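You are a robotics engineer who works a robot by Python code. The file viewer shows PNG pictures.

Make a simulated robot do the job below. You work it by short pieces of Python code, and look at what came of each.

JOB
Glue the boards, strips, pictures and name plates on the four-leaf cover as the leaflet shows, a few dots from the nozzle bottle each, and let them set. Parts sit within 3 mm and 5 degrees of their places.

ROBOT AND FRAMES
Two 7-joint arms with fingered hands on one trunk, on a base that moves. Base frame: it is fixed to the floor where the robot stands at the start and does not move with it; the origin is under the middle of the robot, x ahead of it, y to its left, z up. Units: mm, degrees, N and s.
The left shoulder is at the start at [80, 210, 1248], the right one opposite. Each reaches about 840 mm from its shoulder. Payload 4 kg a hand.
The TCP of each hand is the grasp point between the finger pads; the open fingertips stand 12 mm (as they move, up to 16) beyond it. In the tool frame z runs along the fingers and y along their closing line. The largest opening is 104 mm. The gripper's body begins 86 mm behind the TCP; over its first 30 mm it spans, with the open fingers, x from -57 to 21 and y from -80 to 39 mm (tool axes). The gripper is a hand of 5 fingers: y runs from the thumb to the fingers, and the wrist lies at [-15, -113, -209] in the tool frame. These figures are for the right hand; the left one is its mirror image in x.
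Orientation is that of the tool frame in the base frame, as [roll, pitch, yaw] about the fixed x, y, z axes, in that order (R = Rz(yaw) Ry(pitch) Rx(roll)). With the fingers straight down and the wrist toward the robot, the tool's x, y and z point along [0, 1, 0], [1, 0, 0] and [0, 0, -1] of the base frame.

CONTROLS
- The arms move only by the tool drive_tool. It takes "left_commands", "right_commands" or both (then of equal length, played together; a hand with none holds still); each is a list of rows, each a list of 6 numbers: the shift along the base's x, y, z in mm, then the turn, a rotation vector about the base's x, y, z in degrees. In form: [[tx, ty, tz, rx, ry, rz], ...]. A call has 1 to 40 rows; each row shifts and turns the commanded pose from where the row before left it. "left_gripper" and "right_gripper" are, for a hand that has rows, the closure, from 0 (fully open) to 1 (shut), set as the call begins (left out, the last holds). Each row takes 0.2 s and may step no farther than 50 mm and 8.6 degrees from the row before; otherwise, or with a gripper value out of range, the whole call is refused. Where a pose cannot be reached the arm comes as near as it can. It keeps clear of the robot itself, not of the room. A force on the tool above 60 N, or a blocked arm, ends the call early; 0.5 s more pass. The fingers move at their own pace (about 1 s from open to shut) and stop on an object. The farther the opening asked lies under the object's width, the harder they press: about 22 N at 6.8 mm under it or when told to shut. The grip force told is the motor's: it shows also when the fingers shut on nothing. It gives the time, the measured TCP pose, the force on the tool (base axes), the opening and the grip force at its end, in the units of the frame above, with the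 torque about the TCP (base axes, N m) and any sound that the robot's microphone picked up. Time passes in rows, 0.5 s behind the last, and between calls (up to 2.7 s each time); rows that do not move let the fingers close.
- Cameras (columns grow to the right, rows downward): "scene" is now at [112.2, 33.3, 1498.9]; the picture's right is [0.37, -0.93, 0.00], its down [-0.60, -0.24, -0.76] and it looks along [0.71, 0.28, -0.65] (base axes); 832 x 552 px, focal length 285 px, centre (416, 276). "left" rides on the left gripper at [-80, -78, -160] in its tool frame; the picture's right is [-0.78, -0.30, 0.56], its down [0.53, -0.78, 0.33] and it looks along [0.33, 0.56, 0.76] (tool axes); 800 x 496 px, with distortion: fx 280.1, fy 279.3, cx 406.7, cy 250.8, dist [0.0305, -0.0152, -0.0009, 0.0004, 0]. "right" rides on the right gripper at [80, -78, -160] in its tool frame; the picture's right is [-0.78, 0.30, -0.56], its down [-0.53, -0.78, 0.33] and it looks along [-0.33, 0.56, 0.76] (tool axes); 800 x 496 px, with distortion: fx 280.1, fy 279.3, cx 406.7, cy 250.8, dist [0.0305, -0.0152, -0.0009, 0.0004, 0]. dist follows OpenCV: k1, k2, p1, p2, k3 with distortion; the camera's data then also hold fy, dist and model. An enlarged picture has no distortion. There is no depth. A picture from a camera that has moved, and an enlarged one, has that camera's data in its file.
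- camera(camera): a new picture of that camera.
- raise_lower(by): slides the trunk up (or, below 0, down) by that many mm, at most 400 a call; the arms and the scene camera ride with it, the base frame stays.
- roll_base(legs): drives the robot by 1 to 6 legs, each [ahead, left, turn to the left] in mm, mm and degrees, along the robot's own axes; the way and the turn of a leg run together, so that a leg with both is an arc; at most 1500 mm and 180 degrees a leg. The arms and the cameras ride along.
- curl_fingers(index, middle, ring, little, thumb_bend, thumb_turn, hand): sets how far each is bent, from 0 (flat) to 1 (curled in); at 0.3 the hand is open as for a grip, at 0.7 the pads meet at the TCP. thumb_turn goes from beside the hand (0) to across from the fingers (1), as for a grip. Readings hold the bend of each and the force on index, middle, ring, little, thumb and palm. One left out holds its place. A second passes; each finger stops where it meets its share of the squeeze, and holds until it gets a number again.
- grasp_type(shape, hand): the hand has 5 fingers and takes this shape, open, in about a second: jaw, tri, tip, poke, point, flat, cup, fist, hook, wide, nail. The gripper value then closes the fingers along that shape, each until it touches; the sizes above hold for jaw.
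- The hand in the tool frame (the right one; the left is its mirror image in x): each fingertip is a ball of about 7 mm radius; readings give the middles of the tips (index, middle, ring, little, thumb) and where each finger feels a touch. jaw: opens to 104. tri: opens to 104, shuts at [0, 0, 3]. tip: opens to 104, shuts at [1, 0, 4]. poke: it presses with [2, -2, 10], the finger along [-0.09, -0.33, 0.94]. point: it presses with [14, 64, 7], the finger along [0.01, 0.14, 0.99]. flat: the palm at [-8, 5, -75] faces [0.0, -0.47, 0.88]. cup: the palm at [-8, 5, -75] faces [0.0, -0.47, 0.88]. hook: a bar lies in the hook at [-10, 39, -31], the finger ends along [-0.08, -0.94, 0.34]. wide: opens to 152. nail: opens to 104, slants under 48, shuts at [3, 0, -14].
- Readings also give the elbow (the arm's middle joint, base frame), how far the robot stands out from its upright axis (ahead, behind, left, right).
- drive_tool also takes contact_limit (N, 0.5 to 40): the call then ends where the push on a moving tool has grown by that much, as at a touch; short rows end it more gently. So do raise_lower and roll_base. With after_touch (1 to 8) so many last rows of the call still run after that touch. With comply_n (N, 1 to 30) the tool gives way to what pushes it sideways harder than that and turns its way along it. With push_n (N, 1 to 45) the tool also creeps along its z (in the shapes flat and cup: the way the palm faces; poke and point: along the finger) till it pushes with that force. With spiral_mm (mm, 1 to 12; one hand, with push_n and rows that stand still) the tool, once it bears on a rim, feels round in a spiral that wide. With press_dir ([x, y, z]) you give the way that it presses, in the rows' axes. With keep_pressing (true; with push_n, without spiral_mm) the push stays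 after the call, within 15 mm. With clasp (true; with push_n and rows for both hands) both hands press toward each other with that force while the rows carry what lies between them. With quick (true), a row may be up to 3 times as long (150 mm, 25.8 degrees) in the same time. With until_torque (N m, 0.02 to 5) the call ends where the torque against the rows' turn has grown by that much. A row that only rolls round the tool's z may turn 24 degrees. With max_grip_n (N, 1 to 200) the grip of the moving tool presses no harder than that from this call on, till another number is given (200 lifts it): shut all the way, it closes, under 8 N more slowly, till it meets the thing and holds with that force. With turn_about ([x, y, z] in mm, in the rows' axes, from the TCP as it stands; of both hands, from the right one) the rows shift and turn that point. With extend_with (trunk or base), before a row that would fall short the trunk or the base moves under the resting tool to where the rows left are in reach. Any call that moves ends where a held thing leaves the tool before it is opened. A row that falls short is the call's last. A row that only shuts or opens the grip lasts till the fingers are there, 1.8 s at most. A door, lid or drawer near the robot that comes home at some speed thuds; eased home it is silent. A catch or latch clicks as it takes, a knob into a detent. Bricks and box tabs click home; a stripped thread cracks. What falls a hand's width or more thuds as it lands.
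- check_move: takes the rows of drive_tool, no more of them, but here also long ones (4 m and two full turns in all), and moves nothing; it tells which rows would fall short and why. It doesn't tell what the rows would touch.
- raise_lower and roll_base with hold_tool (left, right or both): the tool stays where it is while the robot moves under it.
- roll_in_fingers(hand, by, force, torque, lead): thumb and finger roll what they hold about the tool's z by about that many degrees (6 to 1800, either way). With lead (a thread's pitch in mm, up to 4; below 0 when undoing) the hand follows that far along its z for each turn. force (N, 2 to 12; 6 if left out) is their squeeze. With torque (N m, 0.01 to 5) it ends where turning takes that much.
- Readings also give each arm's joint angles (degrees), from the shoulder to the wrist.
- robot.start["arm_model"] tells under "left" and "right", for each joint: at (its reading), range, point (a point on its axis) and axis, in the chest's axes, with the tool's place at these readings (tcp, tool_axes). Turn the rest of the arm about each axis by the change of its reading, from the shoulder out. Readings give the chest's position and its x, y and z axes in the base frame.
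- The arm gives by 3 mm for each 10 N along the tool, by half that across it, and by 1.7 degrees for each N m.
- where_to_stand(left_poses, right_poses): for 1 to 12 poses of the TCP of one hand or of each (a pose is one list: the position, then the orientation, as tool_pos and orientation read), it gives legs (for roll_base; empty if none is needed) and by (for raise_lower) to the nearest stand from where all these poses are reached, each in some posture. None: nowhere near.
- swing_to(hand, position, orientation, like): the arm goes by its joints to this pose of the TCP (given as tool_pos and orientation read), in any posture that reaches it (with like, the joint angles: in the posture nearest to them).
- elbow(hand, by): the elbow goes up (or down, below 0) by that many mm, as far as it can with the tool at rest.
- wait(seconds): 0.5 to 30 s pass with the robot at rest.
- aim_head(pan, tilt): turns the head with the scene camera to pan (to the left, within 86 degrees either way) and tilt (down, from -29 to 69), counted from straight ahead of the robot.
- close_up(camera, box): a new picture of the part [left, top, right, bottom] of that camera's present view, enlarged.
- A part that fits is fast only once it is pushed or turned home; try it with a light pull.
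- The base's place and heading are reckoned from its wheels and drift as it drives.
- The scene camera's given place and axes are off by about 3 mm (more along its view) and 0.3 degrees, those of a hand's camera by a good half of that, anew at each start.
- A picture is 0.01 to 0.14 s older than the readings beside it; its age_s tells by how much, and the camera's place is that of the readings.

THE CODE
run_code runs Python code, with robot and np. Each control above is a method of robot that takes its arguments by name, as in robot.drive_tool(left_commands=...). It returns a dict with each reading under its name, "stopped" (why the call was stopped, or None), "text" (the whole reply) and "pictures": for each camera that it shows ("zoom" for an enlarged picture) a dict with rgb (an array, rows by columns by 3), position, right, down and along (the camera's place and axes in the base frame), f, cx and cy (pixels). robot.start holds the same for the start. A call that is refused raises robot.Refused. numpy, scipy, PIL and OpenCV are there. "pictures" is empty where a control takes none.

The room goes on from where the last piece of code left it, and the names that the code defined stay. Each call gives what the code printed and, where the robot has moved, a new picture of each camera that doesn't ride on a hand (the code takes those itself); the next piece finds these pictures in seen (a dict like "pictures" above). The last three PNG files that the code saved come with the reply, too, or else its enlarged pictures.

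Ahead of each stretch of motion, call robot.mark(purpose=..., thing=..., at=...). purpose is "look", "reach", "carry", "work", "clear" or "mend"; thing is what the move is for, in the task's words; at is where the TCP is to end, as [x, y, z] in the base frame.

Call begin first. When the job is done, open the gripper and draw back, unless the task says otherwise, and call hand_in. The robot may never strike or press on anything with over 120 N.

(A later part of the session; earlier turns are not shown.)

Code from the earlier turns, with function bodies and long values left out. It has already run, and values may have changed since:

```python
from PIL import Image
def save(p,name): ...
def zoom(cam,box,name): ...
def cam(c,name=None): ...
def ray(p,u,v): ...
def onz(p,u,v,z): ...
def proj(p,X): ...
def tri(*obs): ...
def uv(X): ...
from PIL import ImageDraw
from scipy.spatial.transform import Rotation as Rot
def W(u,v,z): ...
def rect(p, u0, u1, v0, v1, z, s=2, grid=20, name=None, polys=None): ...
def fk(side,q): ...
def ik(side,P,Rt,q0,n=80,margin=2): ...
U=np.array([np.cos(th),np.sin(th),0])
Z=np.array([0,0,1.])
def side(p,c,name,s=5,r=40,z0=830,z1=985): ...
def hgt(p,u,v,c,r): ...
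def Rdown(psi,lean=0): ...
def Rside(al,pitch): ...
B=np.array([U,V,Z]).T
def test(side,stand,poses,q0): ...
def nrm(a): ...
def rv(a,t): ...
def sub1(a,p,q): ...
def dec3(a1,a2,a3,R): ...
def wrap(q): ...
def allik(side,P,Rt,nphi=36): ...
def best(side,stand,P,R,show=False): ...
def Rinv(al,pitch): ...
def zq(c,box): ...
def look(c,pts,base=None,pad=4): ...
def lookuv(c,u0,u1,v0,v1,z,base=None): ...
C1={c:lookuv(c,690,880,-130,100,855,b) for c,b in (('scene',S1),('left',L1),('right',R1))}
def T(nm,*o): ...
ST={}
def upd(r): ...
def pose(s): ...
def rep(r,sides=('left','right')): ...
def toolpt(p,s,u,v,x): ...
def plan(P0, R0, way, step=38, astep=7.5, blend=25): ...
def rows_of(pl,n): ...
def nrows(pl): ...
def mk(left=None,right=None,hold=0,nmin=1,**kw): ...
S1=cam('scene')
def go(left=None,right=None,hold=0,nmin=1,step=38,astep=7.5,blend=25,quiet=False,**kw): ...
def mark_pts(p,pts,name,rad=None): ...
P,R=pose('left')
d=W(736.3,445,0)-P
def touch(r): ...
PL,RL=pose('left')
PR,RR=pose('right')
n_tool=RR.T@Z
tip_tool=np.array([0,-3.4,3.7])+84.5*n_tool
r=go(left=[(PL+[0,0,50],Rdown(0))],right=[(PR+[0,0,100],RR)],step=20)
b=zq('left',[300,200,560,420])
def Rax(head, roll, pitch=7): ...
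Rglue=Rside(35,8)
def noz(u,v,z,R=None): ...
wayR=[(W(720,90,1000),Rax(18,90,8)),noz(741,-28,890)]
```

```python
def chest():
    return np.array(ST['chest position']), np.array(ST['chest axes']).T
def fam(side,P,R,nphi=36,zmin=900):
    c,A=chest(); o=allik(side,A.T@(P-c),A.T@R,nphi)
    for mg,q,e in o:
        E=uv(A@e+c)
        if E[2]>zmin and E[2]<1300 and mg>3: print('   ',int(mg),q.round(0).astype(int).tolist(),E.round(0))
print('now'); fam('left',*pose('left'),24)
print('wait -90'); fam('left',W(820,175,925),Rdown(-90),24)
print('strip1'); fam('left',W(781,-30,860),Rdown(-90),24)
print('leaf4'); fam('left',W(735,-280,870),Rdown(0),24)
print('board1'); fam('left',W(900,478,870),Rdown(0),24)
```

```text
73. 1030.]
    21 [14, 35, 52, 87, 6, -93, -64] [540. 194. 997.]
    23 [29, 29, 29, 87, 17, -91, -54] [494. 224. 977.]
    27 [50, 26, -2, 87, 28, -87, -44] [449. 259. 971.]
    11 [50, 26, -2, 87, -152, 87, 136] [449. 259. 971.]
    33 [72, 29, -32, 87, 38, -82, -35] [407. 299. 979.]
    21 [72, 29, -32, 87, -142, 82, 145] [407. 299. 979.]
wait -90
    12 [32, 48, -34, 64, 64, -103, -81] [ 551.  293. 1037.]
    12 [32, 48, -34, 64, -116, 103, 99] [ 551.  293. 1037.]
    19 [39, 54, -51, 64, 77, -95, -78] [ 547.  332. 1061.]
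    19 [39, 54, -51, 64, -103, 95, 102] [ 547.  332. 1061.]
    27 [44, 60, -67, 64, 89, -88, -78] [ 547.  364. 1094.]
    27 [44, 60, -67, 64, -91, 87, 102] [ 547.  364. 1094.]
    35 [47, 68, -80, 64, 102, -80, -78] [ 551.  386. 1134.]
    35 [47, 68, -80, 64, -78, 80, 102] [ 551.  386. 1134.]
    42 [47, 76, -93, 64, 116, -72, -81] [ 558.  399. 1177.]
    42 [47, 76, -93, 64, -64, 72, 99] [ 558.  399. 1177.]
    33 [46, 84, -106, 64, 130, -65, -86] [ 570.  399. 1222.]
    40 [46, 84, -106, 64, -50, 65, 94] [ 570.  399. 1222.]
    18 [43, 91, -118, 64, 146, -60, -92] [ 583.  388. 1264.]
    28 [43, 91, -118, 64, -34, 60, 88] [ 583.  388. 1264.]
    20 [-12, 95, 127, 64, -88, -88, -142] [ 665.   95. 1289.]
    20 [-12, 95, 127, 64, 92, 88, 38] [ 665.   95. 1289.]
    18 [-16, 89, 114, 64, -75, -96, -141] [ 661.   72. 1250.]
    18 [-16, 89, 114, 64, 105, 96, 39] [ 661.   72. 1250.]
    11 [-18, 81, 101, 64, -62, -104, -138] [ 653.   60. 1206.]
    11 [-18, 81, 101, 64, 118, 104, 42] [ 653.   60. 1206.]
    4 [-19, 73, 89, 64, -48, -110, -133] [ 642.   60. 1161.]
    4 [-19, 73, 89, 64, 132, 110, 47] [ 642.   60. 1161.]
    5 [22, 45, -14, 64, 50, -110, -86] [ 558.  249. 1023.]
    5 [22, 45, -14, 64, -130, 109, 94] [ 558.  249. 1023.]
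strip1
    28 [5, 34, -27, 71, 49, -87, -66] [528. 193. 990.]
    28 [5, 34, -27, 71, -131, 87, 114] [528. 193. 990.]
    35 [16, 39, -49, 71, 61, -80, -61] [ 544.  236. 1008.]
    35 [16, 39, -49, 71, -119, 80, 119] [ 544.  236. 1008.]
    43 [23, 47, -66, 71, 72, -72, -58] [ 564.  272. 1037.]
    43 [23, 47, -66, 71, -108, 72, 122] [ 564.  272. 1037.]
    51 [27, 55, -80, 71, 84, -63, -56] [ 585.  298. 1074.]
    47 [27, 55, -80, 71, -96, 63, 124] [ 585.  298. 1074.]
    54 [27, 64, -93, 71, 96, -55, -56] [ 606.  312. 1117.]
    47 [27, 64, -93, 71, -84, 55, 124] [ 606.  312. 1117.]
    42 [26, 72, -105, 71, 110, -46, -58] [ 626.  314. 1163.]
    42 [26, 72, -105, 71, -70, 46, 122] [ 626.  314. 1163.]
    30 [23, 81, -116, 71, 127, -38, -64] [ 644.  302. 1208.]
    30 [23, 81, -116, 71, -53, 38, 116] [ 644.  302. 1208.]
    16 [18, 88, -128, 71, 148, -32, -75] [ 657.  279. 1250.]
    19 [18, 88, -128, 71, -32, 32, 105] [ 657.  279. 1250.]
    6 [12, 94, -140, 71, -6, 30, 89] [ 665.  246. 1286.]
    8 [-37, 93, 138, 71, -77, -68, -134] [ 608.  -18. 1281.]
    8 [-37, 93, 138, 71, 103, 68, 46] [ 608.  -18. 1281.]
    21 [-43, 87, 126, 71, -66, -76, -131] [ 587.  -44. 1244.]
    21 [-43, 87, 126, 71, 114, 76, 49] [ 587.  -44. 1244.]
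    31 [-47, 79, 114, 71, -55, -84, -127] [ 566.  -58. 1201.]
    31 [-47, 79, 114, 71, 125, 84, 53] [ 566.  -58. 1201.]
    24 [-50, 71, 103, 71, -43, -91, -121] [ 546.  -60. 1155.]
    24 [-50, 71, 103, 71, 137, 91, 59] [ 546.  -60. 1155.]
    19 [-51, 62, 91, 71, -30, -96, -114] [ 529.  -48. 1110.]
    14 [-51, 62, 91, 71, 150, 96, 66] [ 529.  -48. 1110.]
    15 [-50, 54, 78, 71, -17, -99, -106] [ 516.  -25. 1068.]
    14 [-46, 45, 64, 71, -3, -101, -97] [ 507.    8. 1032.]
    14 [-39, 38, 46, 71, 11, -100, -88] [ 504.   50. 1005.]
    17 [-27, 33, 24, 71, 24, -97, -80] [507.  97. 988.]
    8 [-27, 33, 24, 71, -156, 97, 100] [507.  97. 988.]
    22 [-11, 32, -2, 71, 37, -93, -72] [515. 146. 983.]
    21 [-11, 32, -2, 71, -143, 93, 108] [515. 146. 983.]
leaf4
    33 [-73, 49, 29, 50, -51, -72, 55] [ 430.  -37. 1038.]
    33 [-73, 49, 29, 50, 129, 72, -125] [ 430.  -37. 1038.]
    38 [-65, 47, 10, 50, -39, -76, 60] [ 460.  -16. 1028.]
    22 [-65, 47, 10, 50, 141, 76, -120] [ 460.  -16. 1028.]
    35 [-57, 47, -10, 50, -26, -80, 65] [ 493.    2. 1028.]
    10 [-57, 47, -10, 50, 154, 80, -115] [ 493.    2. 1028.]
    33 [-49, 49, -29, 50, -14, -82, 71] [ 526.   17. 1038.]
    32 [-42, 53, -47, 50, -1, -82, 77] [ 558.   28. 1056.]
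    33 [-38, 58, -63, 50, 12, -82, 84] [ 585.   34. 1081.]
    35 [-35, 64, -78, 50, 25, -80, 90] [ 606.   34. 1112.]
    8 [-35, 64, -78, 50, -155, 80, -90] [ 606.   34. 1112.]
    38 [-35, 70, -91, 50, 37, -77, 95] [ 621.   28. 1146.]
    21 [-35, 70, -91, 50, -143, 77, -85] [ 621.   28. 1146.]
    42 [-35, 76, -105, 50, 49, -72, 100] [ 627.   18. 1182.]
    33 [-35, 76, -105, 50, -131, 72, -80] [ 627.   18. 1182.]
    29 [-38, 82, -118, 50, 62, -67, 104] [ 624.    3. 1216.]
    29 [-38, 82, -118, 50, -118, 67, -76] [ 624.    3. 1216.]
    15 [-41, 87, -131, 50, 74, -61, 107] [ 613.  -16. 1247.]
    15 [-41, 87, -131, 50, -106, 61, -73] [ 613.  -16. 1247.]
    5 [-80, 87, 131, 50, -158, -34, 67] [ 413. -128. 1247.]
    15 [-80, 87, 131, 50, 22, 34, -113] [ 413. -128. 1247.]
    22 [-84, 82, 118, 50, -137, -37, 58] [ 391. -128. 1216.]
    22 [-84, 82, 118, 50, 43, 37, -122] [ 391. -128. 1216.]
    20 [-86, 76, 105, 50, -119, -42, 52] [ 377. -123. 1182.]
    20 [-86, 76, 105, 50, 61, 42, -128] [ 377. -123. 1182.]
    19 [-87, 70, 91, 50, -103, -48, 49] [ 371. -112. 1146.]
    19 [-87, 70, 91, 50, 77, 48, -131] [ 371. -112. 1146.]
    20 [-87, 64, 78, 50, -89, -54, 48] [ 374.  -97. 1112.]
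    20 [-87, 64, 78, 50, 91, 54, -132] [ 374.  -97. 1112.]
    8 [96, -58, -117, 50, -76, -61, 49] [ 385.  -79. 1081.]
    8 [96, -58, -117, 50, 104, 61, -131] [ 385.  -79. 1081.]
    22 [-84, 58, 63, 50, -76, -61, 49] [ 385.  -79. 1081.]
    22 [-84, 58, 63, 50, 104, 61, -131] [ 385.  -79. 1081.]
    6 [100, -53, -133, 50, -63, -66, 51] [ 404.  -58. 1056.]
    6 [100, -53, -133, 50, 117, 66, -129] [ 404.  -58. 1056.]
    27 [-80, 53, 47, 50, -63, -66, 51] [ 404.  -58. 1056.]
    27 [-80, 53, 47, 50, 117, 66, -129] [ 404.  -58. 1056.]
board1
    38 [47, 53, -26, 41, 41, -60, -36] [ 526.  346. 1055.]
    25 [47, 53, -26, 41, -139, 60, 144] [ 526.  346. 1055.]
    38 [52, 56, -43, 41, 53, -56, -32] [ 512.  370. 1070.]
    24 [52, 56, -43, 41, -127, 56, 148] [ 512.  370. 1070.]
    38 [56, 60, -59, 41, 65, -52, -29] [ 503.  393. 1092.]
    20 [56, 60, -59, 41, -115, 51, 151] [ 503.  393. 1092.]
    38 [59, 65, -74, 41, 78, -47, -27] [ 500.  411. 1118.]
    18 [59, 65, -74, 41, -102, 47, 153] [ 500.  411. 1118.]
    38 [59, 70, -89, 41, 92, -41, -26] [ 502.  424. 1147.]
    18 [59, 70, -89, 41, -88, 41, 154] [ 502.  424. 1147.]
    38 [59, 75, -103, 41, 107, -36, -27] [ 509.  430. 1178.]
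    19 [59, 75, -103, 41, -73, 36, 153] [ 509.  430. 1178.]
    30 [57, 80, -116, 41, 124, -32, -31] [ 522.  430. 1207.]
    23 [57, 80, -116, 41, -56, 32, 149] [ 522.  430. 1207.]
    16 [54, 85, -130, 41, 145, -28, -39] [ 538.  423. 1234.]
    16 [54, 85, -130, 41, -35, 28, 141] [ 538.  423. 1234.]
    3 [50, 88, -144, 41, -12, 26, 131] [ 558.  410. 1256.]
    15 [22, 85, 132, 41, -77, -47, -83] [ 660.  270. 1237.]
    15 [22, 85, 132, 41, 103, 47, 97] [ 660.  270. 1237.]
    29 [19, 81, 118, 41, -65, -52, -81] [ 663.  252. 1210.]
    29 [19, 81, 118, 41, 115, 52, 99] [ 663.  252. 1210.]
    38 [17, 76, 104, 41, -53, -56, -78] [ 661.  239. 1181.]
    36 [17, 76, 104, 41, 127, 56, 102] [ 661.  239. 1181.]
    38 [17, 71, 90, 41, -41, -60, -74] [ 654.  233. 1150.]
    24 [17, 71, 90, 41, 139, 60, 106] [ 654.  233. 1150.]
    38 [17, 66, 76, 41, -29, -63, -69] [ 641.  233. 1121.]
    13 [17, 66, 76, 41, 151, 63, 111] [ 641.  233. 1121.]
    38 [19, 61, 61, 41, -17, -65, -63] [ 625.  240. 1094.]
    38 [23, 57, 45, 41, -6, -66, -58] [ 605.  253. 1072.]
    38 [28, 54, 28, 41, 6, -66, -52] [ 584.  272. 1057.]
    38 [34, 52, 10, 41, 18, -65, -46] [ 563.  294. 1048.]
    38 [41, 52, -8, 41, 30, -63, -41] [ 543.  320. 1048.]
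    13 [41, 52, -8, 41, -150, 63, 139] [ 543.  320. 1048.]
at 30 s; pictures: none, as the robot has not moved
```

```python
def preview(side,q0,q1,n=9):
    c,A=chest()
    for t in np.linspace(0,1,n):
        q=np.array(q0)*(1-t)+np.array(q1)*t; p,R,J=fk(side,q)
        print('  ',q.round(0).astype(int).tolist(),'tcp',uv(A@p+c).round(0),'z',(B.T@A@R[:,2]).round(2),'elbow',uv(A@J[3][1]+c).round(0),'wrist',uv(A@J[5][1]+c).round(0))
def near(side,P,R,like):
    c,A=chest(); o=allik(side,A.T@(P-c),A.T@R,72); return min(o,key=lambda x:np.linalg.norm(x[1]-like))[1]
q0=ST['left_joint angles']
for P,psi in [(W(800,200,950),-60),(W(820,175,950),-90),(W(760,330,960),-30)]:
    q1=near('left',P,Rdown(psi),np.array([40,50,-40,70,60,-85,-60])); print(uv(P),psi); preview('left',q0,q1)
for way in ([(W(700,330,910),Rdown(0)),(W(680,200,920),Rdown(-30)),(W(781,100,900),Rdown(-90))],[(W(760,300,920),Rdown(-20)),(W(781,100,900),Rdown(-60))],[(W(640,330,910),Rdown(-30)),(W(640,200,900),Rdown(-60)),(W(781,100,900),Rdown(-90))]):
    print(robot.check_move(**mk(left=way))['text'].split('\n')[0])
```

```text
[800. 200. 950.] -60
   [-87, -43, 112, 89, 53, -69, -22] tcp [734. 442. 901.] z [ 0.    0.01 -1.  ] elbow [ 346.  367. 1024.] wrist [ 620.  456. 1110.]
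   [-70, -32, 93, 88, 54, -72, -25] tcp [651. 356. 793.] z [-0.2  -0.21 -0.96] elbow [302. 313. 995.] wrist [ 582.  421. 1012.]
   [-53, -22, 73, 88, 55, -75, -29] tcp [617. 236. 750.] z [-0.29 -0.41 -0.86] elbow [291. 252. 972.] wrist [572. 358. 950.]
   [-37, -11, 54, 88, 56, -78, -33] tcp [636. 126. 763.] z [-0.3  -0.55 -0.78] elbow [310. 198. 957.] wrist [595. 292. 930.]
   [-20, -1, 35, 87, 57, -81, -37] tcp [686.  55. 814.] z [-0.25 -0.61 -0.75] elbow [354. 166. 949.] wrist [644. 246. 952.]
   [-3, 10, 16, 87, 58, -85, -40] tcp [742.  33. 876.] z [-0.17 -0.59 -0.79] elbow [408. 163. 950.] wrist [ 697.  230. 1003.]
   [14, 20, -4, 86, 59, -88, -44] tcp [785.  54. 926.] z [-0.07 -0.49 -0.87] elbow [459. 192. 961.] wrist [ 736.  241. 1066.]
   [30, 31, -23, 86, 60, -91, -48] tcp [807. 111. 952.] z [ 0.   -0.28 -0.96] elbow [491. 248. 982.] wrist [ 756.  269. 1123.]
   [47, 41, -42, 86, 61, -94, -51] tcp [800. 200. 950.] z [-0. -0. -1.] elbow [ 493.  317. 1014.] wrist [ 756.  306. 1159.]
[820. 175. 950.] -90
   [-87, -43, 112, 89, 53, -69, -22] tcp [734. 442. 901.] z [ 0.    0.01 -1.  ] elbow [ 346.  367. 1024.] wrist [ 620.  456. 1110.]
   [-71, -31, 93, 86, 56, -73, -29] tcp [649. 339. 780.] z [-0.23 -0.23 -0.94] elbow [308. 309. 991.] wrist [589. 417. 997.]
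   [-56, -19, 73, 83, 58, -77, -36] tcp [613. 200. 736.] z [-0.34 -0.44 -0.83] elbow [303. 244. 967.] wrist [584. 343. 924.]
   [-41, -7, 54, 80, 60, -81, -42] tcp [630.  75. 755.] z [-0.37 -0.57 -0.73] elbow [329. 189. 952.] wrist [616. 263. 900.]
   [-26, 5, 35, 77, 62, -85, -49] tcp [678.  -6. 812.] z [-0.34 -0.62 -0.7 ] elbow [380. 156. 949.] wrist [676. 205. 924.]
   [-10, 17, 16, 74, 65, -89, -56] tcp [733. -32. 876.] z [-0.26 -0.6  -0.76] elbow [443. 153. 956.] wrist [741. 183. 980.]
   [5, 29, -3, 72, 67, -93, -63] tcp [781.  -8. 924.] z [-0.15 -0.49 -0.86] elbow [503. 183. 976.] wrist [ 794.  194. 1050.]
   [20, 41, -22, 69, 69, -98, -70] tcp [813.  62. 947.] z [-0.04 -0.29 -0.96] elbow [ 544.  241. 1009.] wrist [ 826.  231. 1114.]
   [36, 53, -42, 66, 71, -102, -77] tcp [820. 175. 950.] z [-0. -0. -1.] elbow [ 554.  316. 1055.] wrist [ 835.  288. 1159.]
[760. 330. 960.] -30
   [-87, -43, 112, 89, 53, -69, -22] tcp [734. 442. 901.] z [ 0.    0.01 -1.  ] elbow [ 346.  367. 1024.] wrist [ 620.  456. 1110.]
   [-68, -33, 94, 90, 53, -72, -24] tcp [644. 378. 801.] z [-0.19 -0.18 -0.96] elbow [297. 313. 997.] wrist [ 572.  432. 1022.]
   [-50, -23, 76, 90, 53, -76, -27] tcp [606. 279. 757.] z [-0.27 -0.38 -0.89] elbow [281. 251. 975.] wrist [552. 382. 965.]
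   [-31, -14, 57, 91, 52, -79, -29] tcp [624. 190. 762.] z [-0.25 -0.52 -0.82] elbow [298. 197. 960.] wrist [567. 331. 945.]
   [-12, -4, 39, 91, 52, -83, -32] tcp [676. 139. 802.] z [-0.18 -0.59 -0.79] elbow [338. 165. 951.] wrist [606. 302. 962.]
   [6, 6, 21, 92, 51, -86, -35] tcp [734. 137. 858.] z [-0.08 -0.57 -0.82] elbow [389. 164. 948.] wrist [ 649.  303. 1007.]
   [25, 15, 3, 93, 51, -90, -37] tcp [775. 176. 910.] z [ 0.01 -0.46 -0.89] elbow [432. 195. 954.] wrist [ 678.  327. 1067.]
   [43, 25, -15, 93, 51, -93, -40] tcp [786. 244. 946.] z [ 0.05 -0.26 -0.96] elbow [453. 250. 969.] wrist [ 683.  363. 1126.]
   [62, 35, -33, 94, 50, -97, -42] tcp [760. 330. 960.] z [ 0.  0. -1.] elbow [441. 315. 993.] wrist [ 669.  400. 1169.]
left hand would fall short: row 13, 14, 15, 16, 17 (row 13: joint 1 at its end (1 is at the shoulder); short by 19.0 mm and 7.0 degrees; another posture of the arm reaches the last pose; with extend_with the robot looks for a place from which the rows are in reach)
left hand would fall short: row 8, 9, 10, 11 (row 8: joint 1 at its end (1 is at the shoulder); short by 15.0 mm and 3.0 degrees; another posture of the arm reaches the last pose; with extend_with the robot looks for a place from which the rows are in reach)
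left hand would fall short: row 11, 12, 13, 14 (row 11: joint 1 at its end (1 is at the shoulder); short by 10.0 mm and 2.0 degrees; another posture of the arm reaches the last pose; with extend_with the robot looks for a place from which the rows are in reach)
at 30 s; pictures: scene
```

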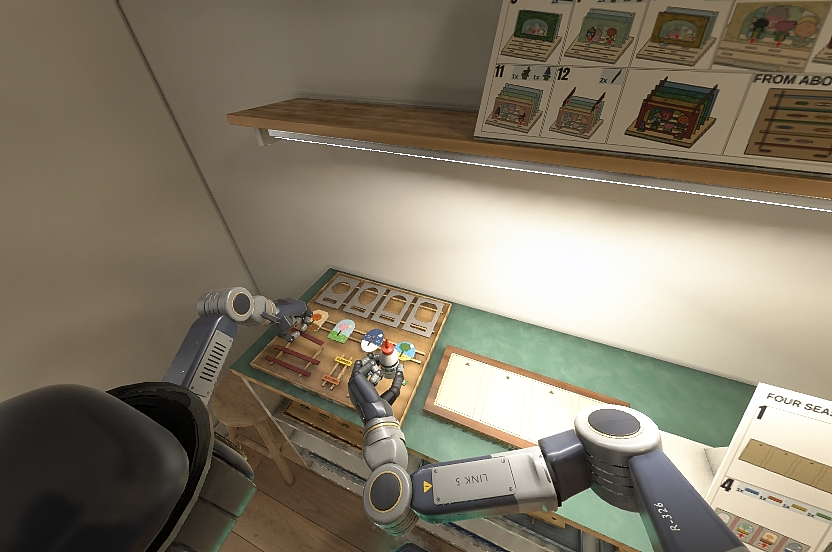

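```python
for vv in (-30,-130,-230):
  for way in ([(W(700,200,905),Rdown(0)),(W(700,0,900),Rdown(0)),(W(740,min(vv,-90),900),Rdown(-30)),(W(781,vv,890),Rdown(-90))],[(W(700,200,905),Rdown(0)),(W(670,0,900),Rdown(-10)),(W(720,min(vv,-90),900),Rdown(-45)),(W(781,vv,890),Rdown(-90))]):
    c=mk(left=way); print(vv,len(c['left_commands']),robot.check_move(**c)['text'].split('\n')[0])
```

```text
-30 26 left hand would fall short: row 8, 9, 10, 11, 12, 13, 14, 15, 16, 17 (row 8: the arm would meet the other arm; short by 16.0 mm and 0.0 degrees; another posture of the arm reaches the last pose; with extend_with the robot looks for a place from which the rows are in reach)
-30 24 left hand would fall short: row 8, 9, 10, 11, 12, 13, 14, 15, 16, 17 (row 8: the arm would meet the other arm; short by 23.0 mm and 1.0 degrees; another posture of the arm reaches the last pose; with extend_with the robot looks for a place from which the rows are in reach)
-130 26 left hand would fall short: row 8, 9, 10, 11, 12, 13, 14, 15, 16, 17 (row 8: the arm would meet the other arm; short by 18.0 mm and 0.0 degrees; another posture of the arm reaches the last pose; with extend_with the robot looks for a place from which the rows are in reach)
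-130 24 left hand would fall short: row 8, 9, 10, 11, 12, 13, 14, 15, 16, 17, 18 (row 8: the arm would meet the other arm; short by 23.0 mm and 1.0 degrees; another posture of the arm reaches the last pose; with extend_with the robot looks for a place from which the rows are in reach)
-230 28 left hand would fall short: row 8, 9, 10, 11, 12, 13, 14, 15, 16, 17, 18, 19 (row 8: the arm would meet the other arm; short by 20.0 mm and 0.0 degrees; another posture of the arm reaches the last pose; with extend_with the robot looks for a place from which the rows are in reach)
-230 26 left hand would fall short: row 8, 9, 10, 11, 12, 13, 14, 15, 16, 17, 18, 19, 20 (row 8: the arm would meet the other arm; short by 18.0 mm and 1.0 degrees; another posture of the arm reaches the last pose; with extend_with the robot looks for a place from which the rows are in reach)
at 30 s; pictures: scene
```

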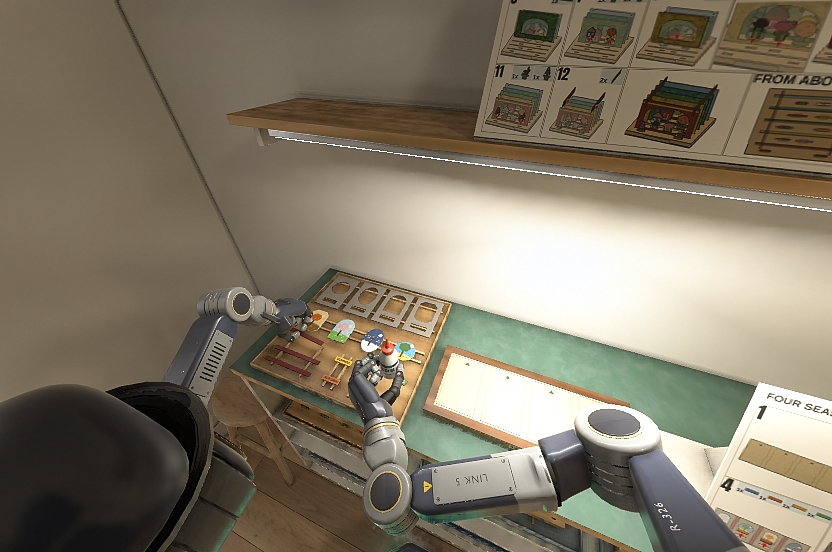

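```python
PARK=(W(630,-480,1000),Rax(-15,75,8))
for vv in (-30,-130,-230):
  for way in ([(W(700,200,905),Rdown(0)),(W(700,0,900),Rdown(0)),(W(740,min(vv,-90),900),Rdown(-30)),(W(781,vv,890),Rdown(-90))],[(W(700,200,905),Rdown(0)),(W(670,0,900),Rdown(-10)),(W(720,min(vv,-90),900),Rdown(-45)),(W(781,vv,890),Rdown(-90))]):
    c=mk(left=way); cr=mk(right=[(W(700,0,1000),Rax(18,60,8)),PARK],step=100,astep=20)['right_commands']
    n=len(c['left_commands']); k=3
    print(vv,n,robot.check_move(left_commands=[[0]*6]*k+c['left_commands'],right_commands=cr+[[0]*6]*(n+k-len(cr)))['text'].split('\n')[0])
```

```text
-30 26 every row is in reach
-30 24 every row is in reach
-130 26 every row is in reach
-130 24 every row is in reach
-230 28 left hand would fall short: row 19, 20, 21, 22, 23, 24, 25, 26, 27, 28, 29, 30, 31 (row 19: the arm would meet the other arm; short by 6.0 mm and 1.0 degrees; another posture of the arm reaches the last pose; with extend_with the robot looks for a place from which the rows are in reach)
-230 26 left hand would fall short: row 20, 21, 22, 23, 24, 25, 26, 27, 28, 29 (row 20: the arm would meet the other arm; short by 21.0 mm and 3.0 degrees; another posture of the arm reaches the last pose; with extend_with the robot looks for a place from which the rows are in reach)
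at 30 s; pictures: scene
```

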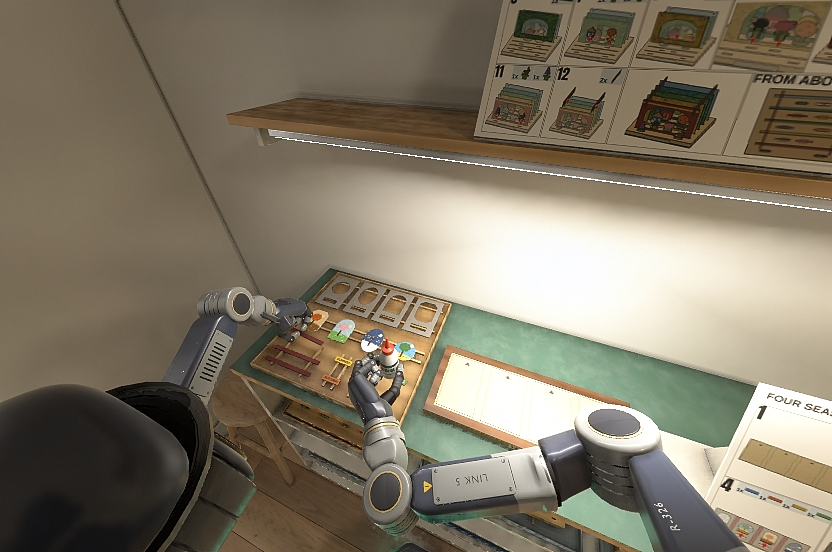

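```python
wayR=[(W(715,40,1005),Rax(18,90,8)),noz(741,-128,892)]
wayL=[(W(700,150,912),Rdown(0))]
print(robot.check_move(**mk(right=wayR,left=wayL))['text'].split('\n')[0])
robot.mark(purpose='carry',thing='nozzle bottle to the middle gap of the cover; strip follows',at=wayR[-1][0].tolist())
r=go(left=wayL,right=wayR); touch(r)
pts=[W(741+x,-128+y,z) for x in (-45,45) for y in (-45,45) for z in (858,960)]
a=look('scene',pts,S1); save(a,'z1.png'); L4=cam('left','l.png'); b=look('left',pts,L4); save(b,'z2.png')
```

```text
every row is in reach
t 38.1 stopped: None 
  left uvz [698.  148.3 910.7] ori [-179.8, 0.0, 99.5] F [0.4, 0.2, 0.7] w 3.9 gf 5.2 ff [5.0, 0.0, 0.0, 0.1, 5.1, 0.0]
     tips [[-4.5, 8.3, -14.1], [8.6, -3.4, -56.7], [24.4, -5.2, -63.8], [35.7, -6.5, -69.1], [-4.0, -14.1, -13.3]] q [-77, -13, 68, 125, 4, -84, 14]
  right uvz [ 759.8 -121.   976.4] ori [-179.0, -81.7, 43.6] F [-0.1, -0.8, -0.4] w 31.5 gf 6.4 ff [3.1, 3.0, 0.0, 0.0, 6.0, 0.0]
     tips [[8.9, 20.5, 4.7], [-8.2, 21.4, 4.1], [-25.6, -3.7, -65.0], [-36.9, -5.9, -69.6], [1.0, -26.9, 3.2]] q [6, -25, -27, 110, -88, -22, 164]
['left_touch: [[-0.3, 1.8, -7.5], -, -, -, [0.3, -9.4, -7.0]]', 'right_touch: [[9.1, 15.9, 5.5], [-8.4, 16.2, 3.3], -, -, [0.8, -21.6, 4.6]]']
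at 38 s; pictures: scene, z1.png, l.png, z2.png
```

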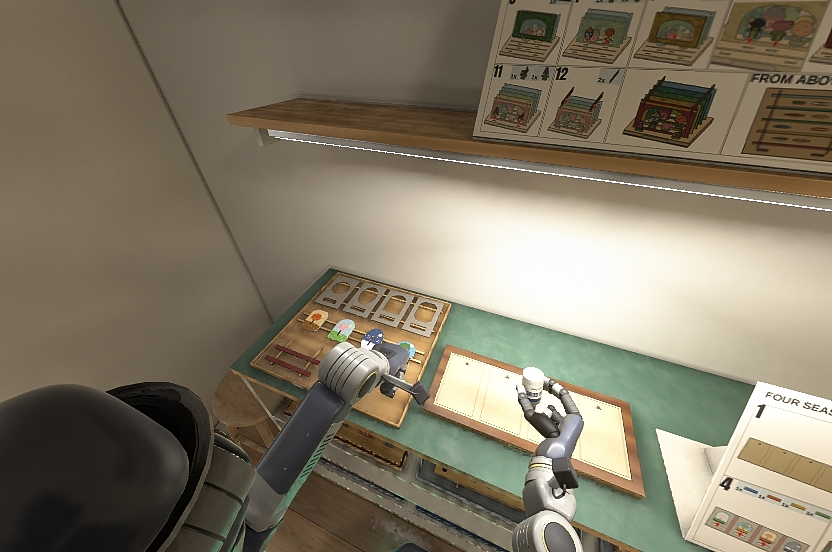

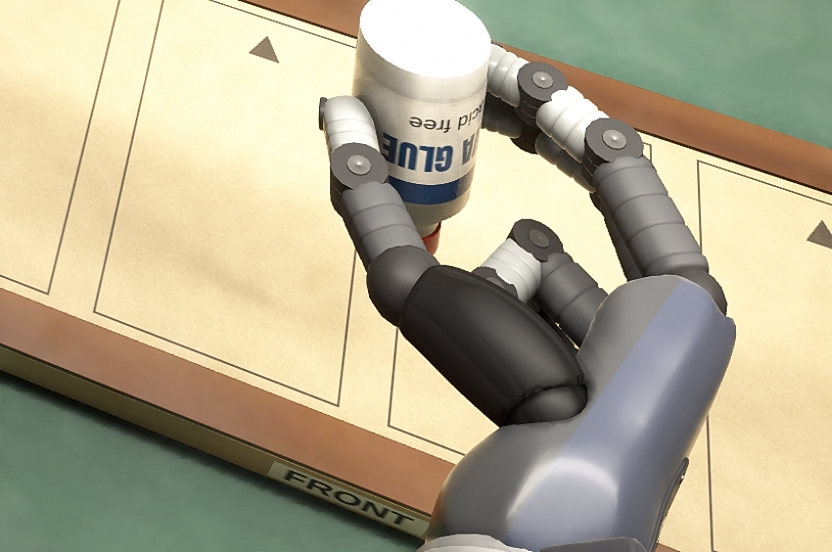

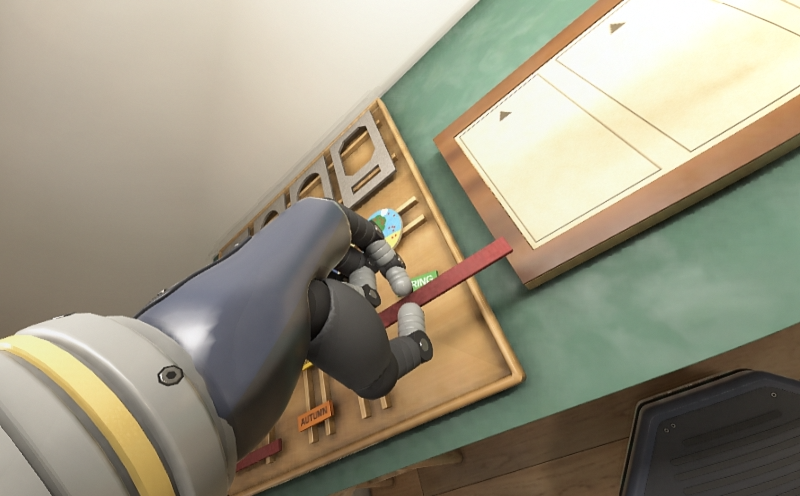

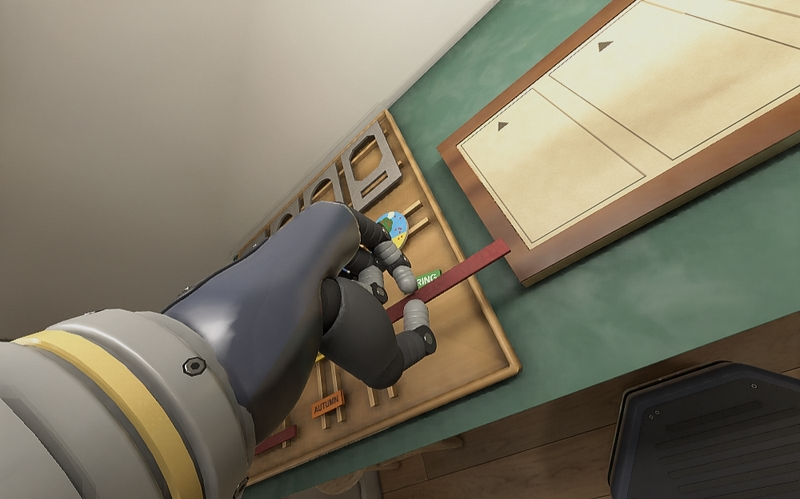

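```python
robot.mark(purpose='carry',thing='first strip, turning toward its gap',at=W(700,130,912).tolist())
r=go(left=[(W(700,130,912),Rdown(-20))])
L4=cam('left','l.png')
pts=[W(741+x,-128+y,z) for x in (-30,30) for y in (-30,30) for z in (858,960)]
b=look('left',pts,L4); PR,RR=pose('right'); mark_pts(b,[PR+RR@tip_tool],'z2.png')
a=look('scene',[W(741+x,-128+y,z) for x in (-45,45) for y in (-45,45) for z in (858,1010)],S1); mark_pts(a,[PR+RR@(tip_tool-k*n_tool) for k in (0,30,118)],'z1.png')
```

```text
t 39.6 stopped: None 
  left uvz [699.9 129.7 911.5] ori [180.0, 0.1, 79.3] F [-0.2, 0.6, -0.7] w 3.9 gf 5.5 ff [5.1, 0.1, 0.0, 0.1, 5.1, 0.0]
     tips [[-4.5, 8.3, -14.1], [8.6, -3.4, -56.7], [24.4, -5.2, -63.8], [35.7, -6.5, -69.1], [-4.0, -14.1, -13.3]] q [-84, -12, 80, 122, 20, -83, -8]
at 40 s; pictures: scene, l.png, z2.png, z1.png
```

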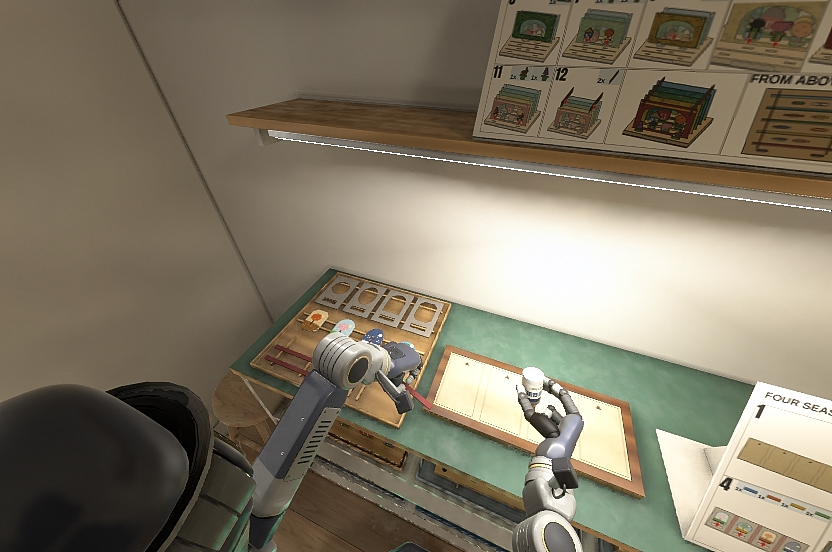

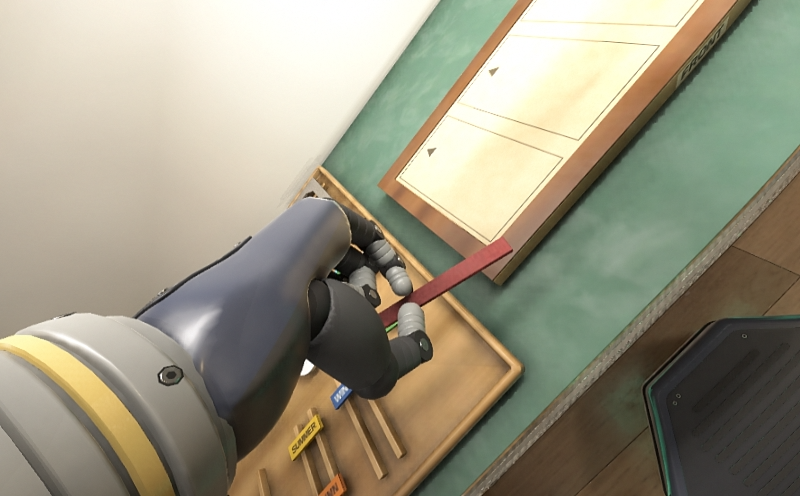

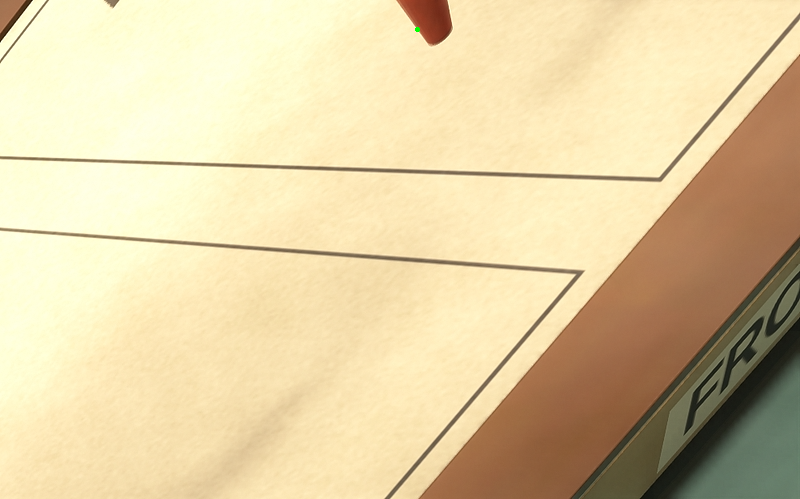

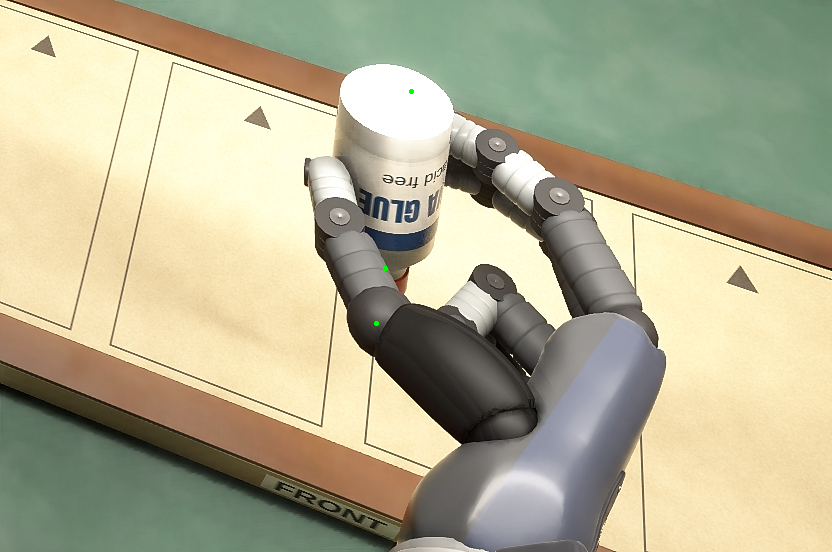

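```python
from scipy.ndimage import map_coordinates, gaussian_filter
from scipy.optimize import least_squares
LEAF=[150,50,-50,-150]
def cover_samples(leaves=range(4),ds=3):
    Pn=[];Tn=[]
    for k in leaves:
        c=LEAF[k]; cs=[(-69.75,c+41.8),(69.75,c+41.8),(69.75,c-41.8),(-69.75,c-41.8)]
        for i in range(4):
            p0=np.array(cs[i]);p1=np.array(cs[(i+1)%4]); L=np.linalg.norm(p1-p0)
            for t in np.arange(3,L-2,ds): Pn.append(np.r_[p0+(p1-p0)*t/L,0]); Tn.append(np.r_[(p1-p0)/L,0])
    return np.array(Pn),np.array(Tn)
def xf(x,Pn):  # x = u,v,z,yaw[,rx,ry] -> base points
    Rm=Rot.from_rotvec(np.radians([x[4] if len(x)>4 else 0,x[5] if len(x)>4 else 0,x[3]])).as_matrix()
    return (Pn@Rm.T+np.array(x[:3]))@B.T
def fit_cover(p,x0,leaves=range(4),free=(0,1,2,3),ranges=(5,2,1),name=None):
    g=gaussian_filter(np.asarray(p['rgb']).astype(float)[...,:2].mean(2),.8); h,w=g.shape
    Pn,Tn=cover_samples(leaves); Nn=np.cross(Tn,Z); x=np.array(x0,float); free=list(free)
    for rg in ranges:
        offs=np.arange(-rg-1.2,rg+1.21,.1)
        q=proj(p,xf(x,(Pn[:,None]+offs[None,:,None]*Nn[:,None]).reshape(-1,3))).reshape(len(Pn),-1,2)
        inside=((q[...,0]>2)&(q[...,0]<w-2)&(q[...,1]>2)&(q[...,1]<h-2)).all(1)&(((xf(x,Pn)-p['position'])@p['along'])>20)
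        I=map_coordinates(g,[q[...,1]-.5,q[...,0]-.5],order=1,mode='nearest')
        side_=np.minimum(I[:,:-24],I[:,24:]); sc=(side_-I[:,12:-12])/(side_+1)*(side_>.6*np.percentile(I[inside],80))
        j=sc.argmax(1); ok=inside&(sc.max(1)>.12)&(j>0)&(j<sc.shape[1]-1)
        obs=q[np.arange(len(Pn)),j+12][ok]
        rays=[ray(p,*o) for o in obs]; D=np.array([d for _,d in rays]); o=np.array(p['position'])
        def res(y):
            xx=x.copy(); xx[free]=y
            A0=xf(xx,Pn[ok]); T0=xf(xx,Pn[ok]+Tn[ok])-A0; n=np.cross(D,T0); n/=np.linalg.norm(n,axis=1)[:,None]
            return ((A0-o)*n).sum(1)
        s=least_squares(res,x[free],loss='cauchy',f_scale=.3*rg/1.5); x[free]=s.x
    e=res(s.x); print('cover fit',x.round(2),'n',ok.sum(),'inl',(abs(e)<.3).sum(),'med',np.median(abs(e)).round(2))
    if name:
        I=Image.fromarray(np.asarray(p['rgb']).astype(np.uint8)); d=ImageDraw.Draw(I)
        for qq in proj(p,xf(x,Pn)): d.point(tuple(qq),fill=(0,160,255))
        I.save(name)
    return x
xs=fit_cover(a,[780,-127.5,862,0]); 
full=zq('left',[380,0,720,260]); xl=fit_cover(full,[782,-130,861,0],name='z1.png'); fit_cover(L4,xl); fit_cover(full,np.r_[xl,0,0],free=range(6))
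xr=fit_cover(C1['right'],[781,-128,860,0]); fit_cover(C1['left'],[781,-132,862,0]); fit_cover(C1['scene'],xs)
# nozzle in cover coordinates
def inv(x,X): return Rot.from_rotvec(np.radians([0,0,x[3]])).inv().apply(B.T@X-x[:3])
def rayc(p,x,u,v):
    o,d=ray(p,u,v); return inv(x,o),inv(x,o+d)-inv(x,o)
o1,d1=rayc(b,xl,438,37); o2,e1=rayc(a,xs,396,102); _,e2=rayc(a,xs,388,285)
n=np.cross(e1,e2); t=((o2-o1)@n)/(d1@n); tipc=o1+t*d1; print('tip in cover coords',tipc.round(1),'model tip uvz',uv(PR+RR@tip_tool))
```

```text
cover fit [ 779.81 -127.37  862.27   -0.  ] n 261 inl 259 med 0.07
cover fit [ 7.8114e+02 -1.3041e+02  8.6330e+02  1.1000e-01] n 329 inl 329 med 0.08
cover fit [ 314.41  137.68 1229.21   39.06] n 8 inl 4 med 0.39
cover fit [ 7.8107e+02 -1.3043e+02  8.6343e+02  2.0000e-02 -1.4000e-01  8.0000e-02] n 328 inl 328 med 0.04
cover fit [ 7.8234e+02 -1.2755e+02  8.6081e+02  8.0000e-02] n 346 inl 310 med 0.08
cover fit [ 7.7971e+02 -1.3152e+02  8.6307e+02  3.0000e-02] n 319 inl 319 med 0.05
cover fit [ 779.73 -127.37  862.1     0.  ] n 375 inl 375 med 0.09
tip in cover coords [-36.9  -7.7  23.1] model tip uvz [ 741.5 -129.4  895. ]
at 40 s; pictures: z1.png
```

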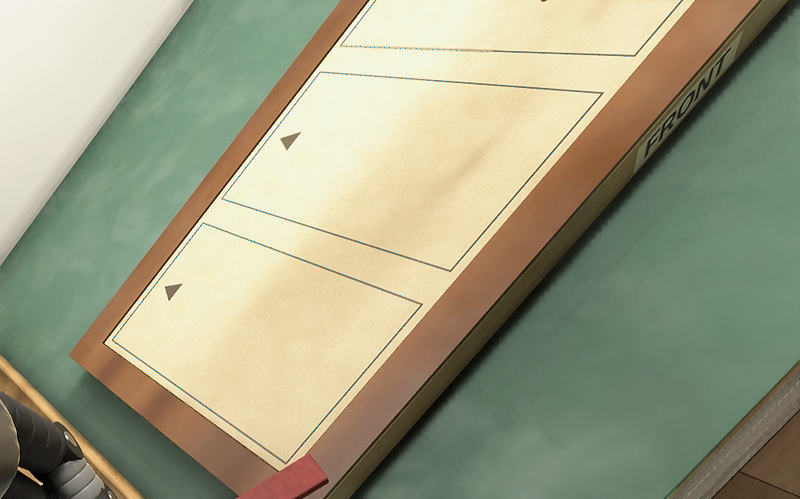

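```python
o2,e1=rayc(a,xs,396,102); _,e2=rayc(a,xs,376,280)
n=np.cross(e1,e2); t=((o2-o1)@n)/(d1@n); tipc=o1+t*d1; print('tip in cover coords',tipc.round(1))
for z in (28,31,34): print(z,(o1+d1*(z-o1[2])/d1[2]).round(1))
c2=look('scene',[W(755+x,-124+y,z) for x in (-25,25) for y in (-25,25) for z in (900,1010)],S1)
mark_pts(c2,[PR+RR@np.array(t) for t in ST['right_fingertips']],'z1.png',7.5)
pts=[W(741+x,-128+y,z) for x in (-30,30) for y in (-30,30) for z in (858,960)]
c3=cam('right'); c3=zq('right',[300,200,520,400]); mark_pts(c3,[PR+RR@(tip_tool-k*n_tool) for k in (0,30,60,118)],'z2.png')
```

```text
tip in cover coords [-41.5  -0.6  29. ]
28 [-40.7  -1.8  28. ]
31 [-43.1   1.7  31. ]
34 [-45.4   5.3  34. ]
at 40 s; pictures: z1.png, z2.png
```

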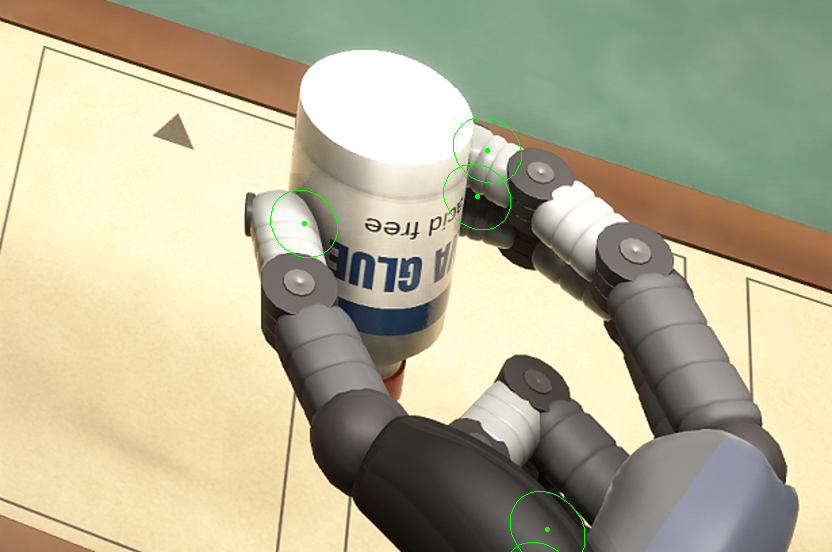

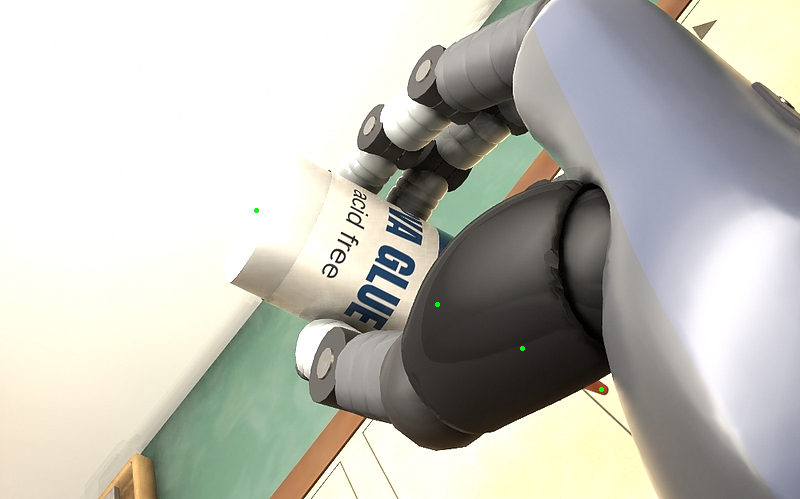

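```python
fr=zq('right',[250,200,560,496]); xr2=fit_cover(fr,[782,-127.5,862,0],name='z1.png')
tz=zq('right',[440,335,500,385]); mark_pts(tz,[PR+RR@tip_tool],'z2.png')
```

```text
cover fit [ 7.8283e+02 -1.3105e+02  8.6486e+02  6.0000e-02] n 99 inl 99 med 0.08
at 40 s; pictures: z1.png, z2.png
```

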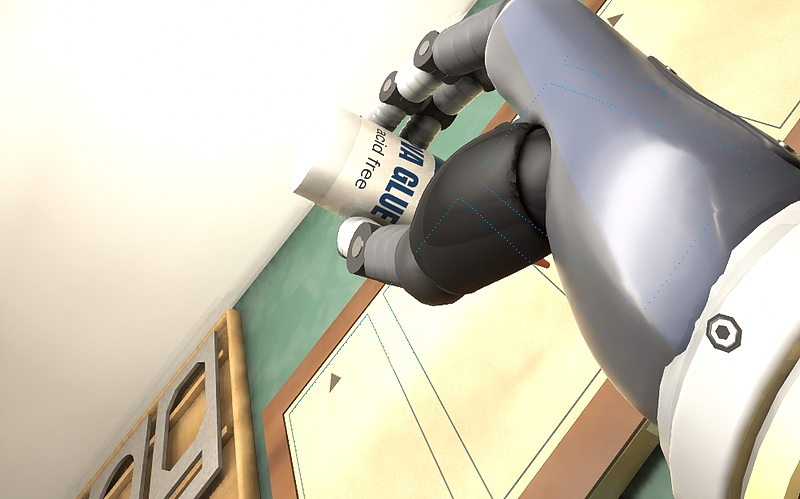

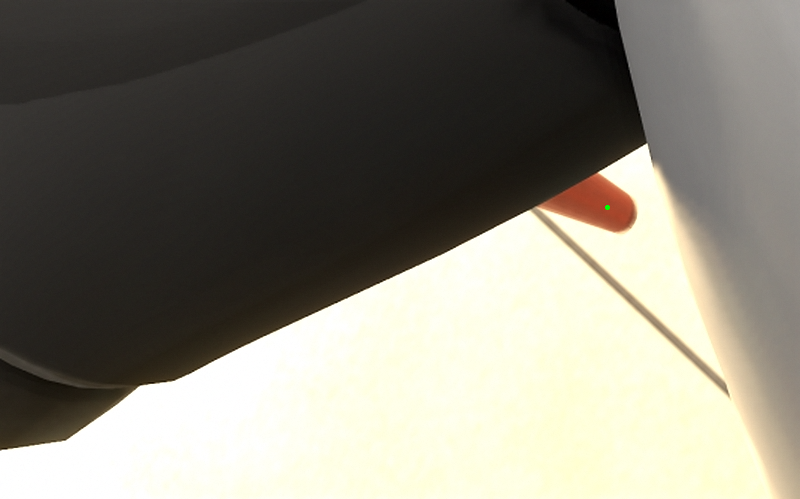

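```python
tip_tool=tip_tool+1.2*n_tool
XR=np.array([782.8,-130.0,864.9])
def nozc(a_,b_,h,R=None):
    return noz(XR[0]+a_,XR[1]+b_,XR[2]+h,R)
def tipnow():
    P,R=pose('right'); return (uv(P+R@tip_tool)-XR).round(1)
robot.mark(purpose='work',thing='glue dots for the first strip',at=nozc(-40,0,2.5)[0].tolist())
r=go(right=[nozc(-40,0,3)],step=12,hold=1); print(tipnow())
def squeeze(F,n,F0=6):
    r=robot.drive_tool(right_commands=[[0]*6]*n,right_gripper=1.0,max_grip_n=F); upd(r); print(' sq t',r['clock'],'gf',r['right_finger_force'],r['right_finger forces'],'w',r['right_grip_width'],r['stopped'])
    r=robot.drive_tool(right_commands=[[0]*6],right_gripper=1.0,max_grip_n=F0); upd(r); print(' rel t',r['clock'],'gf',r['right_finger_force'],r['right_finger forces'],'w',r['right_grip_width'],r['stopped'])
    return r
r=squeeze(14,2)
def CW(x,a_,b_,h=0): return xf(x,np.array([[a_,b_,h]],float))[0]
b=look('left',[CW(xl,-40+x,y,z) for x in (-15,15) for y in (-15,15) for z in (0,20)],L4); save(b,'z1.png')
tz=zq('right',[440,335,500,385]); save(tz,'z2.png'); print(r['text'])
```

```text
t 40.5 stopped: None right hand out of reach, approached as far as the arm can: row 3 (row 3: joint 7 at its end (1 is at the shoulder); short by 5.0 mm and 0.0 degrees)
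  right uvz [ 761.  -120.7  958.4] ori [-178.8, -81.8, 43.0] F [0.2, -0.2, 0.2] w 31.0 gf 6.4 ff [3.5, 2.2, 0.0, 0.1, 5.7, 0.1]
     tips [[8.9, 20.5, 4.7], [-8.2, 21.4, 4.1], [-25.6, -3.7, -65.0], [-36.9, -5.9, -69.6], [-0.1, -27.6, 2.9]] q [-11, -22, -16, 107, -90, -29, 172]
[-40.4   1.1  10.6]
 sq t 41.1 gf 14.0 [6.9, 5.8, 0.0, 0.0, 12.6, 0.0] w 30.6 None
 rel t 41.8 gf 6.9 [4.6, 3.6, 0.0, 0.0, 8.1, 0.1] w 29.7 None
clock: 41.8
left_tool_pos: [669.4, 242.3, 911.3]
left_orientation: [180.0, 0.1, 79.3]
left_wrist_force: [-0.7, 0.1, -0.6]
left_mean force: [0.04, 0.06, 0.17]
left_torque: [0.0, 0.0, 0.0]
left_grip_width: 3.8
left_finger_force: 4.9
left_shape: nail
left_bend: [0.75, 1.0, 1.0, 1.0, 0.5, 1.0]
left_finger forces: [4.7, 0.1, 0.0, 0.1, 4.7, 0.1]
left_fingertips: [[-4.5, 8.3, -14.1], [8.6, -3.4, -56.7], [24.4, -5.2, -63.8], [35.7, -6.5, -69.1], [-2.1, -14.6, -14.5]]
left_touch: [[-0.3, 1.8, -6.9], -, -, -, [1.1, -8.2, -6.6]]
left_joint angles: [-84.8, -12.1, 81.0, 122.5, 19.5, -83.3, -8.1]
left_elbow: [307.8, 286.6, 956.5]
right_tool_pos: [770.4, 6.5, 957.6]
right_orientation: [-178.8, -81.8, 43.0]
right_wrist_force: [-0.3, 0.2, -0.8]
right_mean force: [0.12, -0.25, -0.97]
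right_torque: [0.01, -0.01, 0.03]
right_grip_width: 29.7
right_finger_force: 6.9
right_shape: tri
right_bend: [0.59, 0.59, 1.0, 1.0, 0.56, 1.0]
right_finger forces: [4.6, 3.6, 0.0, 0.0, 8.1, 0.1]
right_fingertips: [[8.9, 20.5, 4.0], [-7.8, 20.8, 4.6], [-25.6, -3.7, -65.0], [-36.9, -5.9, -69.6], [0.3, -27.2, 2.7]]
right_touch: [[8.6, 16.6, 4.6], [-7.9, 16.9, 4.0], -, -, [0.2, -22.4, 3.8]]
right_joint angles: [-10.5, -21.9, -16.5, 106.6, -90.4, -28.9, 172.3]
right_elbow: [293.7, -233.8, 977.6]
right joints allow a turn about the tool's z of: [130.0, 0.0]
trunk travel left (down, up): [-623.0, 217.0]
robot x, y, heading: [298.2, 11.7, 9.6]
stands out: [488.0, 270.0, 330.0, 300.0]
chest position: [305.0, 10.9, 1248.9]
chest axes: [[0.9858, 0.1681, -0.0012], [-0.1681, 0.9858, -0.0003], [0.0011, 0.0004, 1.0]]
head pan, tilt: [21.5, 40.3]
at 42 s; pictures: scene, z1.png, z2.png
```

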